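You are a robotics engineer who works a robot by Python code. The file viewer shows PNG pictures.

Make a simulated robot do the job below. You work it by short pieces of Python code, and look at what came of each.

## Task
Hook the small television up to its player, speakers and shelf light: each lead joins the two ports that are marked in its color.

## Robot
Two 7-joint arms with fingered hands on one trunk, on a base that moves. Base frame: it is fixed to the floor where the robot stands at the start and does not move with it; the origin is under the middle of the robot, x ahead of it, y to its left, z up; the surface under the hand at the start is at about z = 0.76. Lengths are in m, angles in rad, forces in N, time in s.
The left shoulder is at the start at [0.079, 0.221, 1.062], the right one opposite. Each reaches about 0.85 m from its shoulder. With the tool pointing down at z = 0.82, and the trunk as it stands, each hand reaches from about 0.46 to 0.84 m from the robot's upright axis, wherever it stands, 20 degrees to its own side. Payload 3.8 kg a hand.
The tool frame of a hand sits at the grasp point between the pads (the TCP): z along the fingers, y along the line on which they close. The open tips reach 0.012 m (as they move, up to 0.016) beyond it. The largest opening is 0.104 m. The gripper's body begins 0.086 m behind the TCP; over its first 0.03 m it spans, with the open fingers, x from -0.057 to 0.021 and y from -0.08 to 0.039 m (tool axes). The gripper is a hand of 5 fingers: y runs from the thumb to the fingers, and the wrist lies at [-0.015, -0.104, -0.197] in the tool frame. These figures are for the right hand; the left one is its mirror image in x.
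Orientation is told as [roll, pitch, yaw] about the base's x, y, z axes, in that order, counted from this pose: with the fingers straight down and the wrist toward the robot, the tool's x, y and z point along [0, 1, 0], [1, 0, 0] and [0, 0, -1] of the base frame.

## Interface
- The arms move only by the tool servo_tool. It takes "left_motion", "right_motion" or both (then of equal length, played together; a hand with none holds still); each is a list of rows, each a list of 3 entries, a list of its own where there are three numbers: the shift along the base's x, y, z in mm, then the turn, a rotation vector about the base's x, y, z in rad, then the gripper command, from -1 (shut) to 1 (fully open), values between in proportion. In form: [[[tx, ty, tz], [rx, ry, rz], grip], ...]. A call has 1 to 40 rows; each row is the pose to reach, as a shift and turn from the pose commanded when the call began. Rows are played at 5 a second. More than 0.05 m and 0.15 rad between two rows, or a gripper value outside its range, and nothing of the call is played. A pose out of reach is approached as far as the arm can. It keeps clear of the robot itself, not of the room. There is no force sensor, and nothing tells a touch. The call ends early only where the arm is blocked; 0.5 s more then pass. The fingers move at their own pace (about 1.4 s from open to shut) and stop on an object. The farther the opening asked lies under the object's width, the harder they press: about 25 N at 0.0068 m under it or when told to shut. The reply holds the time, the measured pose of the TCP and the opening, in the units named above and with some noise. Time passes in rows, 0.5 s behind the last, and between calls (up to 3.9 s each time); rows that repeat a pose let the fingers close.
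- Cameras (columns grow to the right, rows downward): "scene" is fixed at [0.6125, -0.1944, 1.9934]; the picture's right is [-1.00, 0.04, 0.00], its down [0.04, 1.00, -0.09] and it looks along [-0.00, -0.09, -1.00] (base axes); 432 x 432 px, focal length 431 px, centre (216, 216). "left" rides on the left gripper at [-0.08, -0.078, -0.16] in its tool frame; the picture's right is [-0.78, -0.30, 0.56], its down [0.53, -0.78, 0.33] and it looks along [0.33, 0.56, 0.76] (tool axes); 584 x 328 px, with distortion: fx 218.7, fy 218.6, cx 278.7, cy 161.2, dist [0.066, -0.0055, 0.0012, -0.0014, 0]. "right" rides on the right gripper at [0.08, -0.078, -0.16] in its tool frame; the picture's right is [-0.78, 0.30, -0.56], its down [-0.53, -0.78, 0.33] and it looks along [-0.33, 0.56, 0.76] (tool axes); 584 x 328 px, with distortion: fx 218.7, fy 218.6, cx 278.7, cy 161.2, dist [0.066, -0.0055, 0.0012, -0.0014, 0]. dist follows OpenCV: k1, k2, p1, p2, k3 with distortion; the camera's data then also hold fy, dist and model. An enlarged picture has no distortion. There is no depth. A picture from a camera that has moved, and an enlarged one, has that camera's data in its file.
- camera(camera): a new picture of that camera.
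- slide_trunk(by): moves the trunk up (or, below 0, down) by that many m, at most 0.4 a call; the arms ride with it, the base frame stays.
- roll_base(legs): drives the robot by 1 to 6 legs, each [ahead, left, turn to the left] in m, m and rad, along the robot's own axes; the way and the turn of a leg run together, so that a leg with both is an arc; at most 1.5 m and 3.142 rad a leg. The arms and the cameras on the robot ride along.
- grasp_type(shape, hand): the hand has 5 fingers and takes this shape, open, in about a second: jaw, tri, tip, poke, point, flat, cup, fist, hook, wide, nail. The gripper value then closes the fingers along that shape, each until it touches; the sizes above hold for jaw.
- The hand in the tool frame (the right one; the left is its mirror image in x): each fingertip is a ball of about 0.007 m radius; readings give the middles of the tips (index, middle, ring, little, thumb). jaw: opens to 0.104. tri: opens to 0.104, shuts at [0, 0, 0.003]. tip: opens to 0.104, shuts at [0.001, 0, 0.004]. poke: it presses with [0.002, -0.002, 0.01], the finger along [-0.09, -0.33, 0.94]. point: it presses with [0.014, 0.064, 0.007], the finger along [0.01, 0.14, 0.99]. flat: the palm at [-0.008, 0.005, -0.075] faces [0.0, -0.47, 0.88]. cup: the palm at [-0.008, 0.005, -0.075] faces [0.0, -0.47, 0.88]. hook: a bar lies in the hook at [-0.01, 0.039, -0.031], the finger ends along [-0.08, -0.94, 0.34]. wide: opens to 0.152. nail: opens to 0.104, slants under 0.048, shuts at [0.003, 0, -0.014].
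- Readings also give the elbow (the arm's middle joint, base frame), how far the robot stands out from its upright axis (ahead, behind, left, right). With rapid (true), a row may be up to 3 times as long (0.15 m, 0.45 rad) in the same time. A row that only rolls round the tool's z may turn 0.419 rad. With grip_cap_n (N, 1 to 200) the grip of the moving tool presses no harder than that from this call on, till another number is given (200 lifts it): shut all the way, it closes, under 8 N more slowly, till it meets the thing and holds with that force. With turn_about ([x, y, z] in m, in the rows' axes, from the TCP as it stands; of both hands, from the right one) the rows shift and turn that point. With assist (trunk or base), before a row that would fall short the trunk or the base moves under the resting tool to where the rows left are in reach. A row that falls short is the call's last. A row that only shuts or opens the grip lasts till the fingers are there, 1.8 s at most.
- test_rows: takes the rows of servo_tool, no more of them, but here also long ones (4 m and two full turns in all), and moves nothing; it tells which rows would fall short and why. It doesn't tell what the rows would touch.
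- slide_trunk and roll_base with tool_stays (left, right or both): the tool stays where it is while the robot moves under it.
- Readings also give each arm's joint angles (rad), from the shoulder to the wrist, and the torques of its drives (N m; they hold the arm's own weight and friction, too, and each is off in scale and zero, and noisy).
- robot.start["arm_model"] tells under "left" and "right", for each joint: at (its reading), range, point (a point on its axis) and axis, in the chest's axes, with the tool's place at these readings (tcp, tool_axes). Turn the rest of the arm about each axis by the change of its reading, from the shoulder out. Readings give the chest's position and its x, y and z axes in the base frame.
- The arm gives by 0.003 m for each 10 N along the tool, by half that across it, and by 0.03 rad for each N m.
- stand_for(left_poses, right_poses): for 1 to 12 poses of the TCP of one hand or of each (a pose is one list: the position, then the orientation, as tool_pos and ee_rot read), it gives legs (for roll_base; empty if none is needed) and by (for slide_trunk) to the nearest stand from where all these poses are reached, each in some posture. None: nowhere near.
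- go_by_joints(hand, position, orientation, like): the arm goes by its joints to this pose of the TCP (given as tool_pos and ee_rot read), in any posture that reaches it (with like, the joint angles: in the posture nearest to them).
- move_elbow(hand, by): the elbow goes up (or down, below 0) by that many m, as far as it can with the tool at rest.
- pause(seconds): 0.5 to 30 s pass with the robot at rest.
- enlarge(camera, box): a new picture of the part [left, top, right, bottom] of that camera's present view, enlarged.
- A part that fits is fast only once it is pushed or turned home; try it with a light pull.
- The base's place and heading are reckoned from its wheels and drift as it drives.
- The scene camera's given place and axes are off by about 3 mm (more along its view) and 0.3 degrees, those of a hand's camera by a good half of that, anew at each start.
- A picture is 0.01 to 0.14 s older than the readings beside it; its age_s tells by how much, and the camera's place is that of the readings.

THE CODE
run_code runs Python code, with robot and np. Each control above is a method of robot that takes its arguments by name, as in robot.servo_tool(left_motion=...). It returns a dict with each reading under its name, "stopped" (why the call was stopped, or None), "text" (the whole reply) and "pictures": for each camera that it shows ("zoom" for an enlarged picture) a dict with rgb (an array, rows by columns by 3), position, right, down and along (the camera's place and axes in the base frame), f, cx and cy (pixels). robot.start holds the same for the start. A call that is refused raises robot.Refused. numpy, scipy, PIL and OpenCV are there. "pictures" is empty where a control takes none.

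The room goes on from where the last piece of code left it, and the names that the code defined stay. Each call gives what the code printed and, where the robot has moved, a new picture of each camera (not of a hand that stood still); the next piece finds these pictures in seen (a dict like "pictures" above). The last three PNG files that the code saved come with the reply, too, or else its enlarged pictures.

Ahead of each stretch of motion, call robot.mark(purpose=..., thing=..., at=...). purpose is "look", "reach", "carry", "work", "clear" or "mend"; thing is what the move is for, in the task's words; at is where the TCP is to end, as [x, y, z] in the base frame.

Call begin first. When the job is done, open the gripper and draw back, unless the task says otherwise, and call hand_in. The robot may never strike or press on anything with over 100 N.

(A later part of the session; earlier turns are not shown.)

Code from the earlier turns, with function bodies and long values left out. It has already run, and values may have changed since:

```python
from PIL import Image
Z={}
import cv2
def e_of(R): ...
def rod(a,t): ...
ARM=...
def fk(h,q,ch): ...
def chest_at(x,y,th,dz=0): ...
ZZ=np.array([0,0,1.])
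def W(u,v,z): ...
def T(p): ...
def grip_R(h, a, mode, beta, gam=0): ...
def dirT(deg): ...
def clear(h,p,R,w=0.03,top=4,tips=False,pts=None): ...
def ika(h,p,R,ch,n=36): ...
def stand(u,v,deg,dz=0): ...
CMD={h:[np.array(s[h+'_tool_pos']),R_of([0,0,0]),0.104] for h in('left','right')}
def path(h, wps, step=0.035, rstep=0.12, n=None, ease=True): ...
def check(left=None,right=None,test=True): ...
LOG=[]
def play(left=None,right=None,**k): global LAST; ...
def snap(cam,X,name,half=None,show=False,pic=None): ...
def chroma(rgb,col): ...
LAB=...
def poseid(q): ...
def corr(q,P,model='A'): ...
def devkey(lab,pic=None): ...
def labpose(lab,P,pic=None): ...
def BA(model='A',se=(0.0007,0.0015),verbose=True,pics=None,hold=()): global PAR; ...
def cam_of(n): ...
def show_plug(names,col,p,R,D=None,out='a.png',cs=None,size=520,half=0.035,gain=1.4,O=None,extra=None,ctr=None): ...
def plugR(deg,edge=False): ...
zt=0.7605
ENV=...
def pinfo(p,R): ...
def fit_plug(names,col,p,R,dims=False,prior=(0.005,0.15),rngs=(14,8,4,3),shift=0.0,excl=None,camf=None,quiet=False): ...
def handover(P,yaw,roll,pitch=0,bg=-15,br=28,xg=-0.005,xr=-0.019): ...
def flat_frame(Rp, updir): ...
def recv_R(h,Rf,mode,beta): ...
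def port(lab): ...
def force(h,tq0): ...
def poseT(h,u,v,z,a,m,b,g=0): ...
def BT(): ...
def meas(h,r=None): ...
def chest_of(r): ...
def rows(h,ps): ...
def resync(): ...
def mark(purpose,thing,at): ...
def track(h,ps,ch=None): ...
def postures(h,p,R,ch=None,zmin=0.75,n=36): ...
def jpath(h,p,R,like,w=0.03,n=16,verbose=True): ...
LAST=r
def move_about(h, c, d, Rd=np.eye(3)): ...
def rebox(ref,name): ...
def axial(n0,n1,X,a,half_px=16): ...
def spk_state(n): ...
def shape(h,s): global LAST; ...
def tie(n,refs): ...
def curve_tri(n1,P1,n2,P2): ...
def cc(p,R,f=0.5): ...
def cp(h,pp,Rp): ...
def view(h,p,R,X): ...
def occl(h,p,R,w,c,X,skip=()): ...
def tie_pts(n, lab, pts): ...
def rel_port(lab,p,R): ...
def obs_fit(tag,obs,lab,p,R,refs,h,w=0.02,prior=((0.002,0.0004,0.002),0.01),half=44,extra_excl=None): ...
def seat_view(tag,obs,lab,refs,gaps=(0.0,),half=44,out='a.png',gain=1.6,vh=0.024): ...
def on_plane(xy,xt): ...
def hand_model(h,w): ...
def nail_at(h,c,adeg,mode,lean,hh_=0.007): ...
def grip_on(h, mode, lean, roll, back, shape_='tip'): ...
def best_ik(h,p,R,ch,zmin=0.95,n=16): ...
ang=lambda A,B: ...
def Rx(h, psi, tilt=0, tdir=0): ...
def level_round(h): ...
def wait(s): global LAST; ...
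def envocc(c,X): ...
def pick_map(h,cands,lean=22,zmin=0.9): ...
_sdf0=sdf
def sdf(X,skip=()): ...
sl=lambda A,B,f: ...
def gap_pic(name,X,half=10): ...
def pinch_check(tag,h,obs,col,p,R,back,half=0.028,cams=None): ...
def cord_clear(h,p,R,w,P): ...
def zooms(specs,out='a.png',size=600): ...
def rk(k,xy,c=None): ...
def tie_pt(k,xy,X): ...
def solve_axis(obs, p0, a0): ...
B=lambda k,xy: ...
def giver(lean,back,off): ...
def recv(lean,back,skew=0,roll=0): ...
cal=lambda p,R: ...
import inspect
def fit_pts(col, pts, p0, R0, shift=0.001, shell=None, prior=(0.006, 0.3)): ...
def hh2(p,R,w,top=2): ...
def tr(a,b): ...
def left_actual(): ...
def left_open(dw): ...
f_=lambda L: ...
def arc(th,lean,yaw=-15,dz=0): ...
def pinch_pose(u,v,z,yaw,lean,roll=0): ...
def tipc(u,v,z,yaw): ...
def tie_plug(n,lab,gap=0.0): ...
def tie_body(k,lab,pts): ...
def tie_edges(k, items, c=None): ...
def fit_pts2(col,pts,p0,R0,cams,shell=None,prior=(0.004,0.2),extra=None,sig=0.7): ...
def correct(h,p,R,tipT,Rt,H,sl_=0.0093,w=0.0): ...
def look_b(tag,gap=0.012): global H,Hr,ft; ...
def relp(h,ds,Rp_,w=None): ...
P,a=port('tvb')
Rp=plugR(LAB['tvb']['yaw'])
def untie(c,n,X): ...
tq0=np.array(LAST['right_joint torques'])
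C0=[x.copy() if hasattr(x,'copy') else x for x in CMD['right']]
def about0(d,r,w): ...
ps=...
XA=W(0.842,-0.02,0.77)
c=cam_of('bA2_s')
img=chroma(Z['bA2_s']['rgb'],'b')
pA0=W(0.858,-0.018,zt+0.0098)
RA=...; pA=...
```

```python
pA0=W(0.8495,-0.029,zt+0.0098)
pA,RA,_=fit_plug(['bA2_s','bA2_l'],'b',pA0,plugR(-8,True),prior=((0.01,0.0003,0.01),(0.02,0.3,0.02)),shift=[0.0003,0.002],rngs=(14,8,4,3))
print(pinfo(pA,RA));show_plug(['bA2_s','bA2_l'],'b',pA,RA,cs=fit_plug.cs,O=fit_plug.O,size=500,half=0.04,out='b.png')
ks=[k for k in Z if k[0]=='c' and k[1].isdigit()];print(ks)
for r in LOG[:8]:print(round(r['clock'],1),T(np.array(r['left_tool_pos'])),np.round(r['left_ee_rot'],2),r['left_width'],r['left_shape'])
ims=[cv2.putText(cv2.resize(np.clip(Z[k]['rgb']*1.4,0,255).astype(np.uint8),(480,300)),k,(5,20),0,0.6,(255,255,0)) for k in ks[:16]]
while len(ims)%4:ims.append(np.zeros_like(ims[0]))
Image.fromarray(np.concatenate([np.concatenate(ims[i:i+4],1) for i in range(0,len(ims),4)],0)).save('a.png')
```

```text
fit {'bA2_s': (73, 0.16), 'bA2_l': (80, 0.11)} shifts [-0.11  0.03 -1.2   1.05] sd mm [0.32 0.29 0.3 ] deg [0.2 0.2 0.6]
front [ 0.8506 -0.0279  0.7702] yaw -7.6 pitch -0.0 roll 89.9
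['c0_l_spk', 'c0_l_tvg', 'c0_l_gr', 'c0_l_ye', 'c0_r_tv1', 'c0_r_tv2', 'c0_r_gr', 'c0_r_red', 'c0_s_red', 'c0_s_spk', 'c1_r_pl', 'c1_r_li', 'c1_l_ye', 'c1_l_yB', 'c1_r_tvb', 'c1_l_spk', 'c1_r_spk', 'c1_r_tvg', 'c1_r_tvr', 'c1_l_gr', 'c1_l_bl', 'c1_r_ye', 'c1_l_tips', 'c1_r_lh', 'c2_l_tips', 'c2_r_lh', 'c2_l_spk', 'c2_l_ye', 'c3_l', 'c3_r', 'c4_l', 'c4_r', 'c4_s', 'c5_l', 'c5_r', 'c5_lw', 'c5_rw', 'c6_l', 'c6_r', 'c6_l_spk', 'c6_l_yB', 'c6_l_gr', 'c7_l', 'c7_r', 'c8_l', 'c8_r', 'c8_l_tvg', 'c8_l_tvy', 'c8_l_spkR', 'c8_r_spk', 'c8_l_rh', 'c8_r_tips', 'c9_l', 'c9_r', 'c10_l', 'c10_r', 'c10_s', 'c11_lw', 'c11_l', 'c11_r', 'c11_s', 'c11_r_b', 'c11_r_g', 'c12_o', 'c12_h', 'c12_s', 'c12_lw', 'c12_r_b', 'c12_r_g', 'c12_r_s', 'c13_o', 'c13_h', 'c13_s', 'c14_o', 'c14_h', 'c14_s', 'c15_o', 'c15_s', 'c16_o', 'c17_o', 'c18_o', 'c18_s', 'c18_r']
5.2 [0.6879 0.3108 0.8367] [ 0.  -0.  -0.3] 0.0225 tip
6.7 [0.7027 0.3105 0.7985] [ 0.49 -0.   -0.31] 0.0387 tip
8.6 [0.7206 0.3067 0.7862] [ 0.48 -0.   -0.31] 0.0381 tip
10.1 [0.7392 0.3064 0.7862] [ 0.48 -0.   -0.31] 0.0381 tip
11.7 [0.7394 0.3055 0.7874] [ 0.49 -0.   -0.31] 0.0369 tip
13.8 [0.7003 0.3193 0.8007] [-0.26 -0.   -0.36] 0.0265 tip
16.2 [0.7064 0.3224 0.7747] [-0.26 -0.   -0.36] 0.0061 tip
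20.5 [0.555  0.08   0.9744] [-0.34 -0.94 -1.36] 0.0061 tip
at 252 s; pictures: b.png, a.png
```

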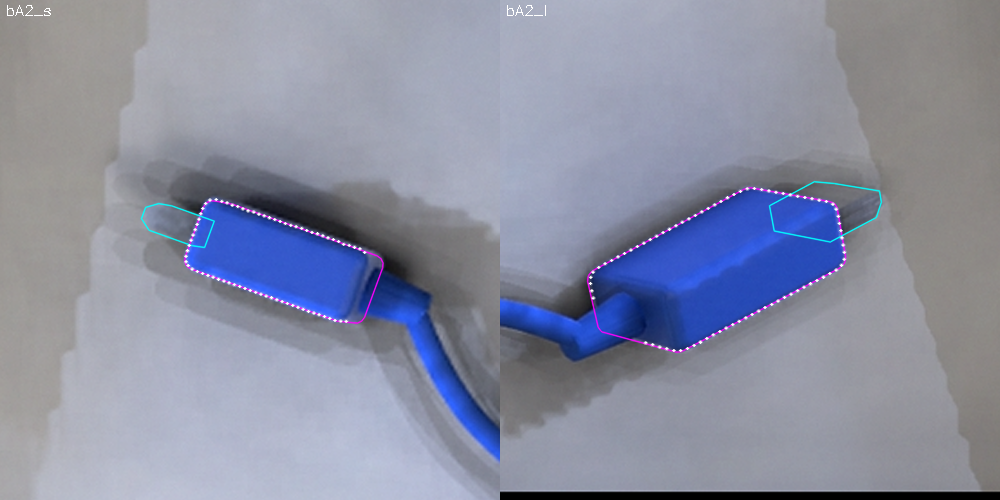

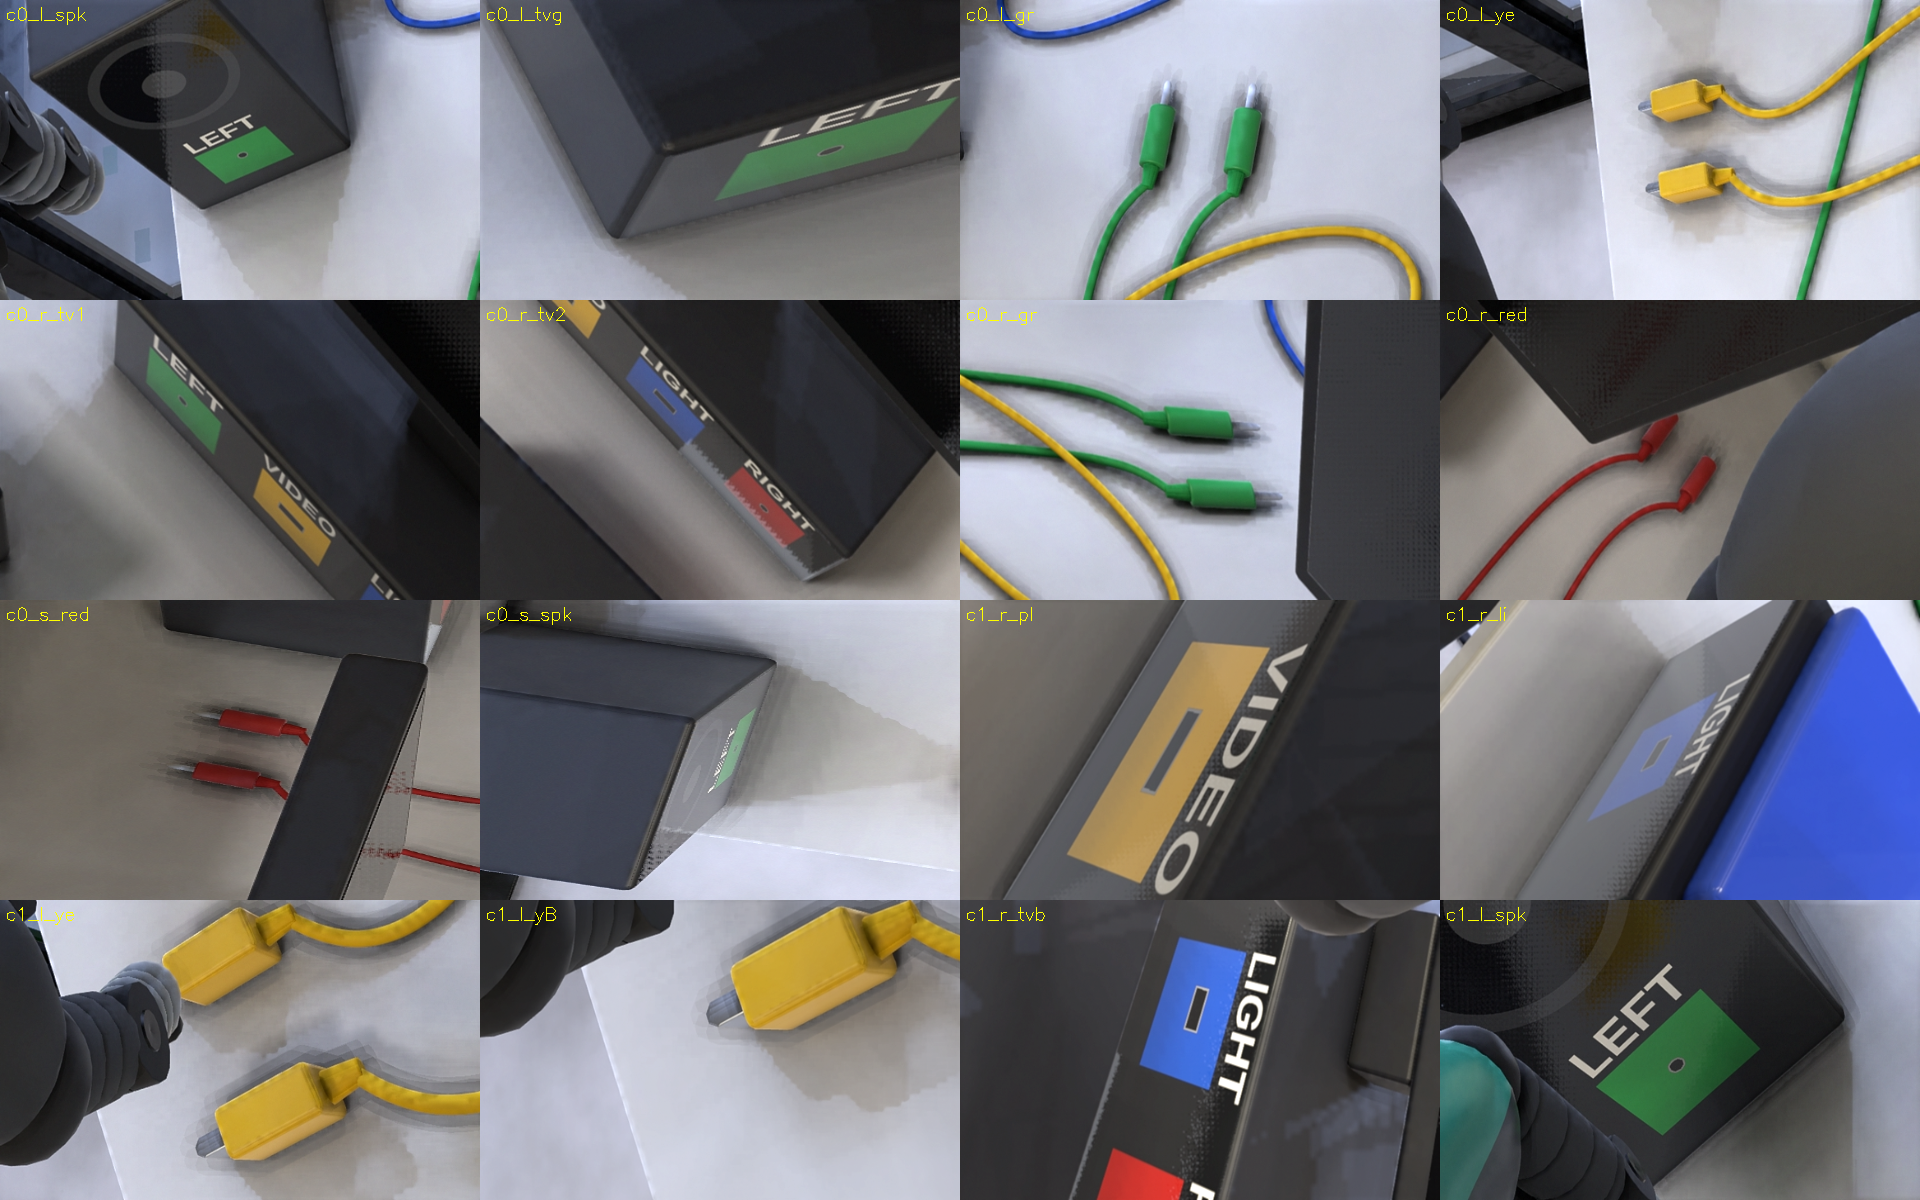

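```python
ks=['c3_l','c3_r','c4_l','c4_r','c4_s','c5_l','c5_r','c5_rw','c6_l']
ims=[cv2.putText(cv2.resize(np.clip(Z[k]['rgb']*1.4,0,255).astype(np.uint8),(584,328)),k,(5,20),0,0.6,(255,255,0)) for k in ks]
Image.fromarray(np.concatenate([np.concatenate(ims[i:i+3],1) for i in range(0,len(ims),3)],0)).save('a.png')
```

```text
at 252 s; pictures: a.png
```

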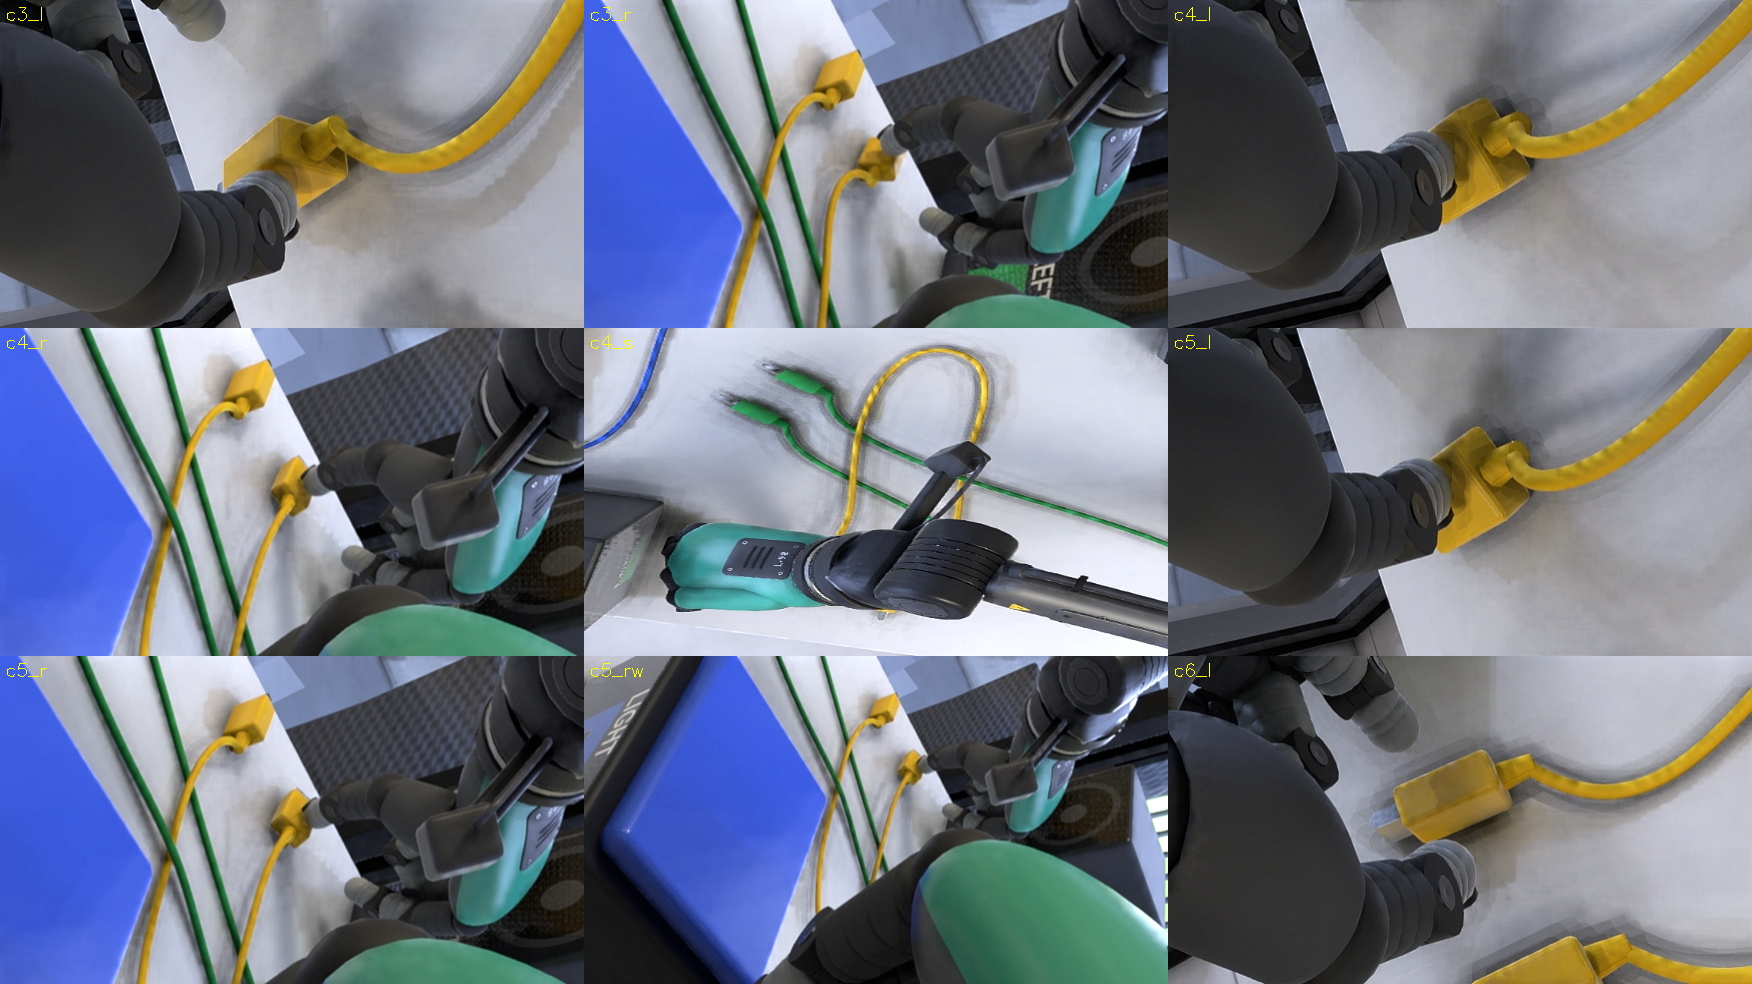

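```python
ch=chest_of(LAST);print(LAST['robot x, y, heading'],LAST['trunk travel left (down, up)'],LAST['stands out'])
cA=pA-RA[:,0]*0.014;aA=dirT(-7.6);lA=np.cross(ZZ,aA)
def sols(h,p,R,ch,zmin=0.9,n=24):return [x for x in ika(h,p,R,ch,n) if x[2][2]>zmin]
def report(h,p,R,ch,w=0.03,zmin=0.9,tag=''):
    S=[x for x in sols(h,p,R,ch,zmin) if x[1][5]<0]
    if not S:print(tag,'none',len(ika(h,p,R,ch,24)));return None
    def sc(x):
        cl=[y for y in clear(h,p,R,w,4,pts=fk(h,x[1],ch)[2]) if y[1]!='table'][0][0];return min(x[0],0.4)+0.003*min(cl,40)+0.5*min(x[2][2],1.05)
    b=max(S,key=sc);print(tag,round(b[0],2),np.round(b[1],2),np.round(T(b[2]),2),f_(clear(h,p,R,w,3,pts=fk(h,b[1],ch)[2])));return b
for dv,nm in((0,'edge'),(-0.0155,'flat')):
    for lean in(-10,0,10,15,20,28):
        for roll in(0,):
            R=grip_R('left',aA,'L',lean,roll);c=cA+lA*dv;c[2]=zt+0.0085;report('left',c-R@[0,0,0.0038],R,ch,tag=f'{nm} {lean} {roll}')
Pl,al=port('li');Rl_=plugR(LAB['li']['yaw'])
for st in((0.046,-0.025,-17.5),(-0.03,-0.025,-17.5),(-0.06,-0.025,-17.5),(-0.05,-0.12,-17.5),(-0.05,-0.2,-10),(-0.05,0.05,-17.5)):
    c_=stand(*st)
    for h,mode,lean in(('left','L',15),('left','L',25),('right','L',20),('right','L',32)):
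        p_,R_=grip_on(h,mode,lean,0,0.014);report(h,Pl-al*0.012+Rl_@p_,Rl_@R_,c_,tag=f'{st} {h} {lean}')
```

```text
[0.038, -0.0353, -0.556] [-0.151, 0.306] [0.635, 0.371, 0.578, 0.451]
edge -10 0 none 0
edge 0 0 none 0
edge 10 0 none 0
edge 15 0 none 0
edge 20 0 0.36 [ 1.7   0.37 -1.79  0.39  2.46 -1.02 -1.77] [0.48 0.16 1.02] 11:table/index 26:tvbase/index 34:screen/arm
edge 28 0 0.45 [ 1.74  0.58 -1.83  0.79  2.41 -0.75 -1.73] [0.48 0.22 1.03] 10:table/index 15:tvbase/index 29:screen/wrist
flat -10 0 none 0
flat 0 0 none 0
flat 10 0 none 0
flat 15 0 none 0
flat 20 0 0.35 [ 1.7   0.35 -1.79  0.38  2.46 -1.01 -1.75] [0.48 0.15 1.02] 11:table/index 20:screen/arm 23:tvbase/palm
flat 28 0 0.46 [ 1.74  0.55 -1.84  0.79  2.4  -0.73 -1.7 ] [0.48 0.21 1.03] 10:table/index 11:tvbase/palm 15:screen/wrist
(0.046, -0.025, -17.5) left 15 none 0
(0.046, -0.025, -17.5) left 25 none 0
(0.046, -0.025, -17.5) right 20 0.32 [ 1.85  0.44 -1.83  2.2   1.12 -0.69 -0.03] [ 0.29 -0.44  1.07] 3:lens/little 9:light/ring 41:table/index
(0.046, -0.025, -17.5) right 32 0.2 [ 1.9   0.42 -1.93  2.31  0.66 -0.71  0.27] [ 0.29 -0.43  1.08] 17:lens/little 17:light/ttip 39:table/index
(-0.03, -0.025, -17.5) left 15 0.11 [ 2.22  1.28 -2.24  2.41  1.26 -0.63 -0.15] [0.29 0.39 1.09] -2:lens/little 5:light/ring 41:table/index
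(-0.03, -0.025, -17.5) left 25 0.0 [ 2.41  1.24 -2.49  2.51  0.82 -0.58  0.17] [0.29 0.39 1.11] 9:lens/little 13:light/ring 40:table/index
(-0.03, -0.025, -17.5) right 20 0.5 [ 2.14  0.25 -2.07  1.92  1.56 -0.37 -0.28] [ 0.23 -0.39  1.14] 3:lens/little 9:light/ring 41:table/index
(-0.03, -0.025, -17.5) right 32 0.43 [ 2.18  0.24 -2.14  2.05  0.73 -0.37  0.43] [ 0.23 -0.39  1.15] 17:lens/little 17:light/ttip 39:table/index
(-0.06, -0.025, -17.5) left 15 0.21 [ 2.05  1.27 -2.05  2.3   1.36 -0.65 -0.28] [0.27 0.39 1.08] -2:lens/little 5:light/ring 41:table/index
(-0.06, -0.025, -17.5) left 25 0.1 [ 2.24  1.26 -2.29  2.41  0.96 -0.59 -0.01] [0.27 0.39 1.09] 9:lens/little 13:light/ring 40:table/index
(-0.06, -0.025, -17.5) right 20 0.55 [ 2.07  0.24 -2.02  1.8   1.7  -0.43 -0.48] [ 0.21 -0.38  1.12] 3:lens/little 9:light/ring 41:table/index
(-0.06, -0.025, -17.5) right 32 0.47 [ 2.12  0.24 -2.09  1.94  0.94 -0.35  0.15] [ 0.2  -0.39  1.13] 17:lens/little 17:light/ttip 39:table/index
(-0.05, -0.12, -17.5) left 15 0.14 [ 0.41  1.78 -0.47  2.37  1.73 -0.55 -0.77] [0.2  0.34 1.11] -2:lens/little 5:light/ring 41:table/index
(-0.05, -0.12, -17.5) left 25 0.03 [ 1.77  1.74 -1.83  2.48  1.33 -0.62 -0.65] [0.16 0.35 1.06] 9:lens/little 13:light/ring 40:table/index
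(-0.05, -0.12, -17.5) right 20 0.42 [ 1.9   0.02 -1.84  1.66  1.42 -0.6  -0.23] [ 0.24 -0.42  1.08] 3:lens/little 9:light/ring 41:table/index
(-0.05, -0.12, -17.5) right 32 0.42 [ 1.94  0.02 -1.91  1.79  0.92 -0.57  0.16] [ 0.24 -0.42  1.09] 17:lens/little 17:light/ttip 39:table/index
(-0.05, -0.2, -10) left 15 0.27 [ 0.51  1.72 -0.54  2.25  1.97 -0.68 -1.14] [0.13 0.29 1.1 ] -2:lens/little 5:light/ring 41:table/index
(-0.05, -0.2, -10) left 25 0.16 [ 0.87  1.78 -0.96  2.36  1.8  -0.5  -1.14] [0.11 0.29 1.1 ] 9:lens/little 13:light/ring 40:table/index
(-0.05, -0.2, -10) right 20 0.36 [ 1.69 -0.04 -1.65  1.56  1.17 -0.81 -0.12] [ 0.28 -0.44  1.02] 3:lens/little 9:light/ring 41:table/index
(-0.05, -0.2, -10) right 32 0.37 [ 1.72 -0.03 -1.74  1.68  0.82 -0.8   0.11] [ 0.28 -0.44  1.03] 17:lens/little 17:light/ttip 39:table/index
(-0.05, 0.05, -17.5) left 15 0.28 [ 2.04  0.97 -2.03  2.23  1.19 -0.64  0.07] [0.34 0.4  1.09] -2:lens/little 5:light/ring 41:table/index
(-0.05, 0.05, -17.5) left 25 0.18 [ 2.12  0.94 -2.15  2.33  0.79 -0.66  0.36] [0.34 0.39 1.11] 9:lens/little 13:light/ring 40:table/index
(-0.05, 0.05, -17.5) right 20 0.52 [ 2.07  0.48 -2.04  1.92  1.79 -0.45 -0.7 ] [ 0.18 -0.37  1.12] 3:lens/little 9:light/ring 41:table/index
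(-0.05, 0.05, -17.5) right 32 0.43 [ 2.12  0.5  -2.13  2.06  1.09 -0.31 -0.14] [ 0.17 -0.38  1.13] 17:lens/little 17:light/ttip 39:table/index
at 252 s; pictures: none, as the robot has not moved
```

```python
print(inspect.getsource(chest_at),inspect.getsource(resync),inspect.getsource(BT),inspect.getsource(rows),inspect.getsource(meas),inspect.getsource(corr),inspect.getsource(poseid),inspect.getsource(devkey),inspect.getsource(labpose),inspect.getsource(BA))
print(T(ch[0]),np.round(ch[1],3),T(stand(0.046,-0.025,-17.5)[0]))
for dz in(0.1,0.2,0.3):
    c_=(ch[0]+ZZ*dz,ch[1])
    for lean in(20,26):
        p_,R_=grip_on('left','L',lean,0,0.014);report('left',Pl-al*0.012+Rl_@p_,Rl_@R_,c_,tag=f'dz {dz} {lean}')
for st in((-0.10,-0.025,-17.5),(-0.14,-0.06,-17.5),(-0.12,-0.1,-5),(-0.1,-0.15,0),(-0.08,-0.2,5)):
    for lean in(24,):
        p_,R_=grip_on('left','L',lean,0,0.014);report('left',Pl-al*0.012+Rl_@p_,Rl_@R_,stand(*st),tag=f'{st} {lean}')
```

```text
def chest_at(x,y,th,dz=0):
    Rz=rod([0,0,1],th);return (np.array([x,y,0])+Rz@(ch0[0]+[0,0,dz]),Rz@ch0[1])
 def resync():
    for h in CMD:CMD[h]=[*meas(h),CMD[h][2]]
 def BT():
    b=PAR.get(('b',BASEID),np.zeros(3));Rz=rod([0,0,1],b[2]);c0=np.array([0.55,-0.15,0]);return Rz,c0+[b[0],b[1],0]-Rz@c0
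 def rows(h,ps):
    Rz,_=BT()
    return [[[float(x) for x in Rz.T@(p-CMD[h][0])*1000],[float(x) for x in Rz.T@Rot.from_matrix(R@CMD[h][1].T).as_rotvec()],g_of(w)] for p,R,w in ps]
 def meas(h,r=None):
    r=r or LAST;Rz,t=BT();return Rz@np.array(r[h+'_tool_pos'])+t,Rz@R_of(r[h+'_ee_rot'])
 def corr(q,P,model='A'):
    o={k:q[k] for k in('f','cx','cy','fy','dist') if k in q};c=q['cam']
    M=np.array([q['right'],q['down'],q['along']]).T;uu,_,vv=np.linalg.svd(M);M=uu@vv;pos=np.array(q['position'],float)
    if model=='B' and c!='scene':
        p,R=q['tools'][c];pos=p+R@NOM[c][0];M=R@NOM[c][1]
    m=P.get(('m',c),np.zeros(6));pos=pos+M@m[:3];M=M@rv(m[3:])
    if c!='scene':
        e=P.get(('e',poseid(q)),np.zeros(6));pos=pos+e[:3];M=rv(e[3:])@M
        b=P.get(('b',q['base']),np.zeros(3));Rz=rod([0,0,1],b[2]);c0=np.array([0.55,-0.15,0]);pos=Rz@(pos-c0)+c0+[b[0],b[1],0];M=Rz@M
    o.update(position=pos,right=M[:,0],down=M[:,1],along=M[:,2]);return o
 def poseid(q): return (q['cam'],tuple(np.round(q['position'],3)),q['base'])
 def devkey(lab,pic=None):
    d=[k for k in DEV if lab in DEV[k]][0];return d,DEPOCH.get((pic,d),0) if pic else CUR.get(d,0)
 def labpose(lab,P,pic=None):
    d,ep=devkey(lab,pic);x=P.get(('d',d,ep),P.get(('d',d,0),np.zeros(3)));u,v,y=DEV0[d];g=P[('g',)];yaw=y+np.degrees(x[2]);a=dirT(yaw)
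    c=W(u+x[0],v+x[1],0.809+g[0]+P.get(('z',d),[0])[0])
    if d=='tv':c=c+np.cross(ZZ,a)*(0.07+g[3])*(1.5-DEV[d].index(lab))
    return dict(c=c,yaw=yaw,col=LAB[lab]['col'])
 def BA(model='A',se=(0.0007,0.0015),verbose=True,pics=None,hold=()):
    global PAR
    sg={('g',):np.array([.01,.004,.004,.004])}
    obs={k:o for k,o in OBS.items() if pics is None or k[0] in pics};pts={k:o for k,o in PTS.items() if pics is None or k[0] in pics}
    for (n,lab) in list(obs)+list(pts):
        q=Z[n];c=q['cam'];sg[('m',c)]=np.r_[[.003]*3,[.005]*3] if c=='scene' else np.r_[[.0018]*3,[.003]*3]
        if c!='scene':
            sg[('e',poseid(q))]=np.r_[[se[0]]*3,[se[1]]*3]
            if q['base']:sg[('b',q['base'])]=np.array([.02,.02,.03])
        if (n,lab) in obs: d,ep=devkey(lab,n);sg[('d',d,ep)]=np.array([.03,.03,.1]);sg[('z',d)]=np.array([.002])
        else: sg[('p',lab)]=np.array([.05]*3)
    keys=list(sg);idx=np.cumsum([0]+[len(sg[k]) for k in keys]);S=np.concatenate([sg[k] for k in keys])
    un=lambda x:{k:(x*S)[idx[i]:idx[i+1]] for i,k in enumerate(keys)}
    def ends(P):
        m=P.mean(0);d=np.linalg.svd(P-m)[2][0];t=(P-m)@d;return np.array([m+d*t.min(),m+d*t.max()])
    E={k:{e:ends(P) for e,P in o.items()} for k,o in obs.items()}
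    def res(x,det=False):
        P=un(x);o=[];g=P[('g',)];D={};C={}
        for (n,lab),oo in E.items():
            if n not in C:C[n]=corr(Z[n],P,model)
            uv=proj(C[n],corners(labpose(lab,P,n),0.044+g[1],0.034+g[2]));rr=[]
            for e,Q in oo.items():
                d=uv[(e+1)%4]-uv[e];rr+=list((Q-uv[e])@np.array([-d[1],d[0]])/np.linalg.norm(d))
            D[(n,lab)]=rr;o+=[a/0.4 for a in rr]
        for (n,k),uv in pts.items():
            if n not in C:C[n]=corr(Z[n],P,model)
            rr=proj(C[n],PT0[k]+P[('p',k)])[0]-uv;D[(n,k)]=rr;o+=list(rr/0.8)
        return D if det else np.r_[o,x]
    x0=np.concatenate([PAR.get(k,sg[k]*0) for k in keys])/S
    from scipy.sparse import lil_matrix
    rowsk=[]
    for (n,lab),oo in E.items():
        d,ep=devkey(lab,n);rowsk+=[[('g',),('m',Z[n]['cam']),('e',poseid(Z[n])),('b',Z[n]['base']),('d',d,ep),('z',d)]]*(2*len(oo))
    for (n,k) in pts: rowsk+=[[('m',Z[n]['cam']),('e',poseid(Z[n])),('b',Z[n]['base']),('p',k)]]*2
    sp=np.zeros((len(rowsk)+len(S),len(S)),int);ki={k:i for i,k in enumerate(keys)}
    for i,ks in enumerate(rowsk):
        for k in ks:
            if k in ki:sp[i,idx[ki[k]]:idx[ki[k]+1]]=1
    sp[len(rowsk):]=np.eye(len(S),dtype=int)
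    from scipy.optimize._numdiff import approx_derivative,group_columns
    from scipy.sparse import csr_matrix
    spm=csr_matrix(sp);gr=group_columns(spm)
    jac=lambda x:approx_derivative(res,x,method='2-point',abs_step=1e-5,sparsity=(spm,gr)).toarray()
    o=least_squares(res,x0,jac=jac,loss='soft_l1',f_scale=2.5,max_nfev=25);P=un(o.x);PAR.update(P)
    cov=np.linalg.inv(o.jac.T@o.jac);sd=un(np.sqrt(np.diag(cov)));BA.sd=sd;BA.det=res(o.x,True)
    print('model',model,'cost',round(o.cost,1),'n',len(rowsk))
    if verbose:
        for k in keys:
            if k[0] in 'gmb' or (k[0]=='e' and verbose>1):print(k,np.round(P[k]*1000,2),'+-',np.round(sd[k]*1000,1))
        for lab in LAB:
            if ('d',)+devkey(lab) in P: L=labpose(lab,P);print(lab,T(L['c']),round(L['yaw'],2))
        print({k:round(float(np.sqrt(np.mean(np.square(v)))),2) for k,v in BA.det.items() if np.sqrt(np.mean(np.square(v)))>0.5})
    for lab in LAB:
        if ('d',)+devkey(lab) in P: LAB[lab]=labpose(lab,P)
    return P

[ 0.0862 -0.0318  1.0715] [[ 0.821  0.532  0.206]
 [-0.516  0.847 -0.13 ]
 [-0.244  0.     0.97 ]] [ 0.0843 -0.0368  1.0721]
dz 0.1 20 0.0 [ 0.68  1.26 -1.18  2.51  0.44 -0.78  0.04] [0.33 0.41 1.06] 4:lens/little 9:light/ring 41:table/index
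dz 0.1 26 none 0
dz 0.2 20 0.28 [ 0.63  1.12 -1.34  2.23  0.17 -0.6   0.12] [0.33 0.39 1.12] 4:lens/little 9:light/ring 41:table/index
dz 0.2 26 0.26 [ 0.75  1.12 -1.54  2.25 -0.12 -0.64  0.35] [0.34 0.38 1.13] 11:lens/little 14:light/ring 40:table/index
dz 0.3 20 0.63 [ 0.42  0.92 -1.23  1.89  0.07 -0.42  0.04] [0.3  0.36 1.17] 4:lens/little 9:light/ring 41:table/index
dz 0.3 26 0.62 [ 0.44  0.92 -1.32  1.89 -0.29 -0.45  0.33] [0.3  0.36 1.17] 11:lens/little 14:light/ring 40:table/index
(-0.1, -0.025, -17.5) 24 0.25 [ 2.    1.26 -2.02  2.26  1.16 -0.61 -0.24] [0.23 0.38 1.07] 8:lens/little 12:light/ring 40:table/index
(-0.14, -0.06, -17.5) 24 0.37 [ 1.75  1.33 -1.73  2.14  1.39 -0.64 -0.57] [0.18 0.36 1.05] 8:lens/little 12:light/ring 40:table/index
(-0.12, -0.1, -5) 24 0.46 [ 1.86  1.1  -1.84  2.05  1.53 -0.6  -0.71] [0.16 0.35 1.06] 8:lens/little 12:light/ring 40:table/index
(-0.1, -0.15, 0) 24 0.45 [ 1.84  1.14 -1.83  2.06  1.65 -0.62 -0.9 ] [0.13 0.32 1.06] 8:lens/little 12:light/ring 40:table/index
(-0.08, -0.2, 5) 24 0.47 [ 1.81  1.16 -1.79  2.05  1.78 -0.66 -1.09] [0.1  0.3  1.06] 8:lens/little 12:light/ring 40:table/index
at 252 s; pictures: none, as the robot has not moved
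```

```python
def raw(p,R):
    Rz,t=BT();return [float(x) for x in np.r_[Rz.T@(p-t),e_of(Rz.T@R)]]
print(np.round(raw(*meas('left')),3),LAST['left_tool_pos'],LAST['left_ee_rot'])
print({k:v for k,v in ENV.items()} if isinstance(ENV,dict) else ENV)
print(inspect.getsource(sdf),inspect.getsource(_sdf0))
p_,R_=grip_on('left','L',24,0,0.014);PL=[(Pl-al*g+Rl_@p_+ZZ*dz,Rl_@R_) for g,dz in((0.02,0),(0,0),(0.03,0.08))]
print(robot.stand_for(left_poses=[raw(*x) for x in PL])['text'])
```

```text
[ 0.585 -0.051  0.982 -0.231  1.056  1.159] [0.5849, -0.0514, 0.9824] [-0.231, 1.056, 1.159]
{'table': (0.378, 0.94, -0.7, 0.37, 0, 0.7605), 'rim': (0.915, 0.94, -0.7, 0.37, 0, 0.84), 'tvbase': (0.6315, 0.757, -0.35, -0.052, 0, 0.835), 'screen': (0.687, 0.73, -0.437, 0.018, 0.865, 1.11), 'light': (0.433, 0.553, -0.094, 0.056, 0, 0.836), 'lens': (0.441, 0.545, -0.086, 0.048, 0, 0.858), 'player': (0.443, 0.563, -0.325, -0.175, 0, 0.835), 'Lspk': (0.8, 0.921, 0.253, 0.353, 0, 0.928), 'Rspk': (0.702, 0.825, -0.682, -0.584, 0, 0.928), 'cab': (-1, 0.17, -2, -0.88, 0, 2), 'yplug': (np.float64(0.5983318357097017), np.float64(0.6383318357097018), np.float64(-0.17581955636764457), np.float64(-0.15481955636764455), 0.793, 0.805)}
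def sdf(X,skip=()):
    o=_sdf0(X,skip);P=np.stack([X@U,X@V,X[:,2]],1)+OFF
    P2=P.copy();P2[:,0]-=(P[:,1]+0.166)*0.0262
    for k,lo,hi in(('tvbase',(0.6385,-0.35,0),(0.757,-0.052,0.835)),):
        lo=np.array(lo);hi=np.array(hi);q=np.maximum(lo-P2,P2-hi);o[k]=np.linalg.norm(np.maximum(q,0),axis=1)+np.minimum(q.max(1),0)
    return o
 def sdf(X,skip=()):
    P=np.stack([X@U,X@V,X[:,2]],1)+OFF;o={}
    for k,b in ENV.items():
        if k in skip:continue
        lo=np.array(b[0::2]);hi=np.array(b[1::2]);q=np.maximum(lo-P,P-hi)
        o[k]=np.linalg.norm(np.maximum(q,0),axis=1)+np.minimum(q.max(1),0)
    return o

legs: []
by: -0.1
at 252 s; pictures: scene
```

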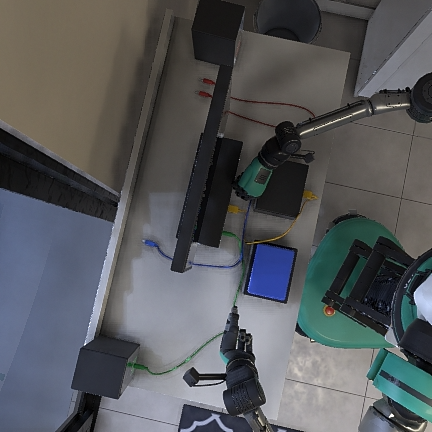

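```python
print([k for k in robot.start]);print(robot.start['text'][:1500] if 'text' in robot.start else '')
print({k:v for k,v in robot.start['arm_model'].items() if k not in('left','right')})
print(robot.test_rows(left_motion=rows('left',[(PL[1][0],PL[1][1],0.0)]))['text'])
for x in PL:print(robot.stand_for(left_poses=[raw(*x)])['text'].replace('\n',' '))
print(sorted({(tuple(np.round(r['chest position'],2)),round(r['trunk travel left (down, up)'][0],2)) for r in LOG}))
```

```text
['stopped', 'text', 'clock', 'left_tool_pos', 'left_ee_rot', 'left_width', 'left_shape', 'left_fingertips', 'left_joint angles', 'left_joint torques', 'left_elbow', 'right_tool_pos', 'right_ee_rot', 'right_width', 'right_shape', 'right_fingertips', 'right_joint angles', 'right_joint torques', 'right_elbow', 'trunk travel left (down, up)', 'robot x, y, heading', 'stands out', 'chest position', 'chest axes', 'pictures', 'arm_model']
clock: 0.0
left_tool_pos: [0.5867, 0.0445, 1.1246]
left_ee_rot: [-0.001, -0.001, 0.0]
left_width: 0.1037
left_shape: jaw
left_fingertips: [[-0.0063, 0.0576, 0.0027], [0.0112, 0.0586, 0.0041], [0.0277, 0.0599, -0.0002], [0.0429, 0.0561, -0.02], [-0.0006, -0.0587, 0.0026]]
left_joint angles: [1.824, 0.201, -0.75, 1.438, 0.778, -2.011, 0.778]
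left_joint torques: [17.17, -0.23, 6.58, 1.21, -0.48, 0.78, -0.07]
left_elbow: [0.3694, 0.2586, 1.0868]
right_tool_pos: [0.434, -0.4406, 1.2182]
right_ee_rot: [-0.001, -0.001, 0.001]
right_width: 0.1038
right_shape: jaw
right_fingertips: [[0.0058, 0.0576, 0.0029], [-0.0111, 0.0587, 0.0047], [-0.0281, 0.0588, -0.0002], [-0.0429, 0.0571, -0.0191], [-0.0005, -0.0582, 0.0015]]
right_joint angles: [2.269, 1.251, -0.942, 1.506, 1.475, -2.011, 0.216]
right_joint torques: [8.19, -5.23, 4.3, 0.14, -0.05, 0.88, 0.05]
right_elbow: [0.1774, -0.4907, 1.1272]
trunk travel left (down, up): [-0.15, 0.306]
robot x, y, heading: [0.0017, 0.0003, -0.0]
stands out: [0.663, 0.316, 0.335, 0.554]
chest position: [0.0401, 0.0003, 1.0721]
chest axes: [[0.97, 0.0, -0.243], [0.0, 1.0, 0.0001], [0.243, -0.0001, 0.97]]
{}
left hand would fall short: row 1 (row 1: joint 5, 7 at its end (1 is at the shoulder); short by 0.157 m and 1.745 rad; the last pose is in reach with the trunk moved by 0.1 m; with assist the robot looks for a place from which the rows are in reach)
left fingertips at the last pose, as now bent (base frame): [[0.399, -0.14, 0.798], [0.391, -0.116, 0.849], [0.405, -0.116, 0.863], [0.413, -0.117, 0.873], [0.407, -0.104, 0.799]]
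legs: [] by: -0.1
legs: [] by: -0.1
legs: [] by: 0.0
[((np.float64(0.04), np.float64(-0.0), np.float64(1.07)), -0.15), ((np.float64(0.07), np.float64(-0.05), np.float64(1.07)), -0.15), ((np.float64(0.08), np.float64(-0.05), np.float64(1.07)), -0.15)]
at 252 s; pictures: scene
```

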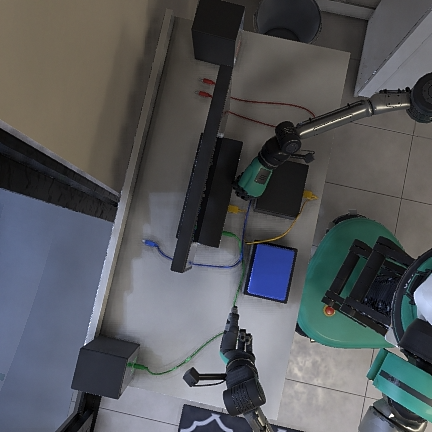

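```python
ENV['player']=(0.446,0.569,-0.325,-0.175,0,0.835)
ENV['bplug']=(0.596,0.64,-0.247,-0.227,0.793,0.805)
def tips_w(w):return np.array([0,w/2+0.0075,0.0038]),np.array([0,-w/2-0.009,0.003])
RA_=grip_R('left',aA,'L',24,0);cA=pA-RA[:,0]*0.016;cA[2]=zt
def idx_at(lat,h,w=0.020):return (cA+lA*lat/1000+ZZ*h/1000-RA_@tips_w(w)[0],RA_,w)
pre=idx_at(22,50)
S=sols('left',pre[0],RA_,ch,0.95,24)
for fam in(-1,1):
    b=max([x for x in S if x[1][5]*fam>0],key=lambda x:min(x[0],0.4)+x[2][2]);print(np.round(b[1],2),T(b[2]));q1=jpath('left',pre[0],RA_,b[1],w=0.02,n=9)
for lean,z in((20,0.95),(10,0.95),(25,0.93)):
    p,R=poseT('right',0.585,-0.30,z,0,'L',lean);print(lean,view('right',p,R,Pl));report('right',p,R,ch);report('right',p,R,(ch[0]+ZZ*0.22,ch[1]))
```

```text
[ 1.81  0.61 -1.82  0.73  2.42 -0.93 -1.72] [0.4774 0.2273 1.0522]
[0.58 0.09 0.98] (117, 'lens', 'itip') 295
[0.6  0.07 0.97] (91, 'screen', 'itip') 270
[0.61 0.05 0.96] (54, 'screen', 'index') 245
[0.64 0.03 0.93] (16, 'screen', 'index') 226
[0.66 0.02 0.9 ] (-12, 'screen', 'index') 216
[0.7  0.02 0.87] (-19, 'screen', 'index') 216
[0.74 0.01 0.84] (12, 'screen', 'palm') 227
[0.78 0.01 0.82] (27, 'screen', 'palm') 240
[0.84 0.01 0.81] (41, 'table', 'itip') 251
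q [ 1.81  0.61 -1.82  0.73  2.42 -0.93 -1.72] margin 0.44 elbow [0.4774 0.2273 1.0522] min (-19, 'screen', 'index') 216
[ 1.92  0.58 -2.13  0.73 -0.42  0.89  1.33] [0.4789 0.2194 1.0721]
[0.58 0.09 0.98] (117, 'lens', 'itip') 295
[0.69 0.09 0.98] (49, 'screen', 'ttip') 298
[0.78 0.08 0.97] (60, 'screen', 'ttip') 325
[0.84 0.07 0.97] (84, 'screen', 'thumb') 343
[0.88 0.04 0.97] (63, 'screen', 'cam') 339
[0.88 0.01 0.95] (26, 'screen', 'cam') 309
[ 0.87 -0.02  0.91] (15, 'screen', 'cam') 271
[ 0.85 -0.03  0.86] (36, 'screen', 'cam') 261
[0.84 0.01 0.81] (41, 'table', 'itip') 251
q [ 1.92  0.58 -2.13  0.73 -0.42  0.89  1.33] margin 0.44 elbow [0.4789 0.2194 1.0721] min (15, 'screen', 'cam') 251
20 (array([203.,   4.]), np.float64(0.455), array([ 0.454, -0.378,  1.077]))
 0.59 [ 2.06  0.76 -1.69  1.44  2.28 -1.14 -1.42] [ 0.21 -0.49  1.12] 73:screen/little 108:player/itip 117:tvbase/ttip
 0.74 [ 1.07  0.58 -0.81  1.38  1.51 -1.27 -1.54] [ 0.2  -0.45  1.12] 73:screen/little 108:player/itip 117:tvbase/ttip
10 (array([207.,  29.]), np.float64(0.469), array([ 0.478, -0.378,  1.098]))
 0.58 [ 2.01  0.64 -1.62  1.25  2.28 -1.35 -1.36] [ 0.25 -0.47  1.11] 60:screen/little 108:player/itip 117:tvbase/ttip
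 0.57 [ 1.16  0.46 -0.81  1.19  1.49 -1.44 -1.49] [ 0.24 -0.43  1.13] 60:screen/little 108:player/itip 117:tvbase/ttip
25 (array([211., -15.]), np.float64(0.436), array([ 0.443, -0.378,  1.045]))
 0.62 [ 2.04  0.83 -1.71  1.55  2.24 -1.02 -1.46] [ 0.2  -0.51  1.11] 78:screen/little 88:player/itip 99:tvbase/ttip
 0.84 [ 0.98  0.6  -0.79  1.42  1.48 -1.17 -1.61] [ 0.19 -0.45  1.11] 78:screen/little 88:player/itip 99:tvbase/ttip
at 252 s; pictures: none, as the robot has not moved
```

```python
pm=pre[0]+W(-0.015,0.065,0.03)
S=sols('left',pm,RA_,ch,0.95,24);b=max([x for x in S if x[1][5]>0],key=lambda x:min(x[0],0.4)+min(x[2][2],1.05));qL=jpath('left',pm,RA_,b[1],w=0.02,n=12)
pk,Rk=poseT('right',0.50,-0.30,0.94,20,'L',18);print(view('right',pk,Rk,Pl))
p,R,_=CMD['right']
psr=path('right',[(p+W(-0.001,0,0.004),R,0.036),(p+W(-0.006,0,0.035),R,0.036),(p+W(-0.035,-0.02,0.10),sl(R,Rk,0.4),0.03),(pk,Rk,0.012)],step=0.03)
for q in psr[:6]:print(T(q[0]),f_(clear('right',*q,3)))
_=track('right',psr);check(right=psr)
```

```text
[0.58 0.09 0.98] (117, 'lens', 'itip') 295
[0.66 0.09 0.99] (63, 'screen', 'ttip') 305
[0.74 0.1  1.  ] (65, 'screen', 'ttip') 335
[0.8  0.11 1.02] (87, 'screen', 'thumb') 366
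[0.84 0.1  1.04] (103, 'Lspk', 'little') 386
[0.86 0.09 1.05] (108, 'screen', 'thumb') 390
[0.87 0.07 1.05] (93, 'screen', 'cam') 379
[0.87 0.04 1.03] (72, 'screen', 'cam') 359
[0.86 0.02 1.  ] (68, 'screen', 'cam') 336
[0.85 0.02 0.95] (66, 'screen', 'palm') 312
[0.84 0.03 0.89] (53, 'screen', 'palm') 292
[0.82 0.08 0.84] (51, 'screen', 'index') 300
q [ 1.89  0.82 -1.84  0.92 -0.75  0.98  1.43] margin 0.73 elbow [0.4586 0.2858 1.0703] min (51, 'screen', 'index') 292
(array([274.,  93.]), np.float64(0.483), array([ 0.408, -0.417,  1.071]))
[ 0.6197 -0.2362  0.8216] 6:tvbase/ttip 10:bplug/ttip 22:player/index
[ 0.6158 -0.2369  0.8428] 10:tvbase/ttip 28:bplug/itip 32:player/index
[ 0.608  -0.2422  0.8674] 30:tvbase/ttip 40:player/itip 51:bplug/itip
[ 0.5959 -0.2513  0.892 ] 51:player/itip 56:tvbase/ttip 70:screen/little
[ 0.5804 -0.2609  0.9095] 63:player/itip 79:tvbase/ttip 84:screen/little
[ 0.5612 -0.2711  0.9236] 76:player/itip 101:screen/little 101:tvbase/ttip
right track: unreachable [] min margin 0.45 max jump 0.11 min clear (6, 'tvbase', 'ttip') end elbow [ 0.18 -0.52  1.12] q [ 2.12  0.9  -1.75  1.63  2.41 -1.32 -1.7 ]
right 9 rows; min clear ((6, 'tvbase', 'ttip'), 0)
every row is in reach
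right fingertips at the last pose, as now bent (base frame): [[0.41, -0.395, 0.941], [0.401, -0.416, 1.003], [0.417, -0.417, 1.015], [0.426, -0.417, 1.023], [0.411, -0.431, 0.943]]
at 252 s; pictures: scene
```

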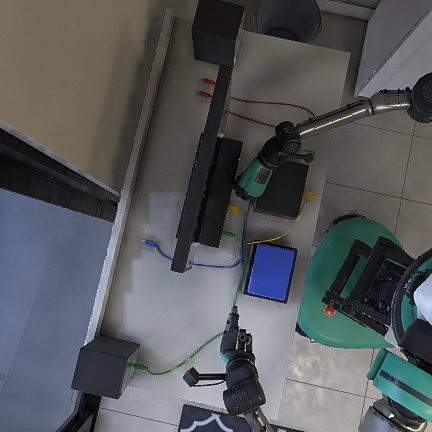

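```python
p,R,_=CMD['right'];psr=[(p+W(-0.0005,0,0.003),R,0.036)]+psr
mark('clear','blue lead',pk)
play(right=psr)
Xt=W(0.628,-0.165,0.80);snap('scene',Xt,'m1_s',half=36);snap('left',W(0.628,-0.2,0.8),'m1_l',half=30)
zooms({'g':('m1_s',port('tvg')[0]-a*0.01,0.025,1.8),'y':('m1_s',port('tvy')[0]-a*0.01,0.025,1.8),'b':('m1_s',port('tvb')[0]-a*0.01,0.025,1.8),'L':('m1_l',W(0.628,-0.2,0.8),0.065,1.6)},size=600)
```

```text
right T [ 0.4987 -0.3005  0.9437] err mm [-0.2 -0.  -0.1] rot [-1.986  2.074 -1.15 ] w 0.0129 q [ 2.03  0.91 -1.63  1.63  2.35 -1.36 -1.66] elb [ 0.19 -0.52  1.1 ]
at 254 s; pictures: scene, right, a.png
```

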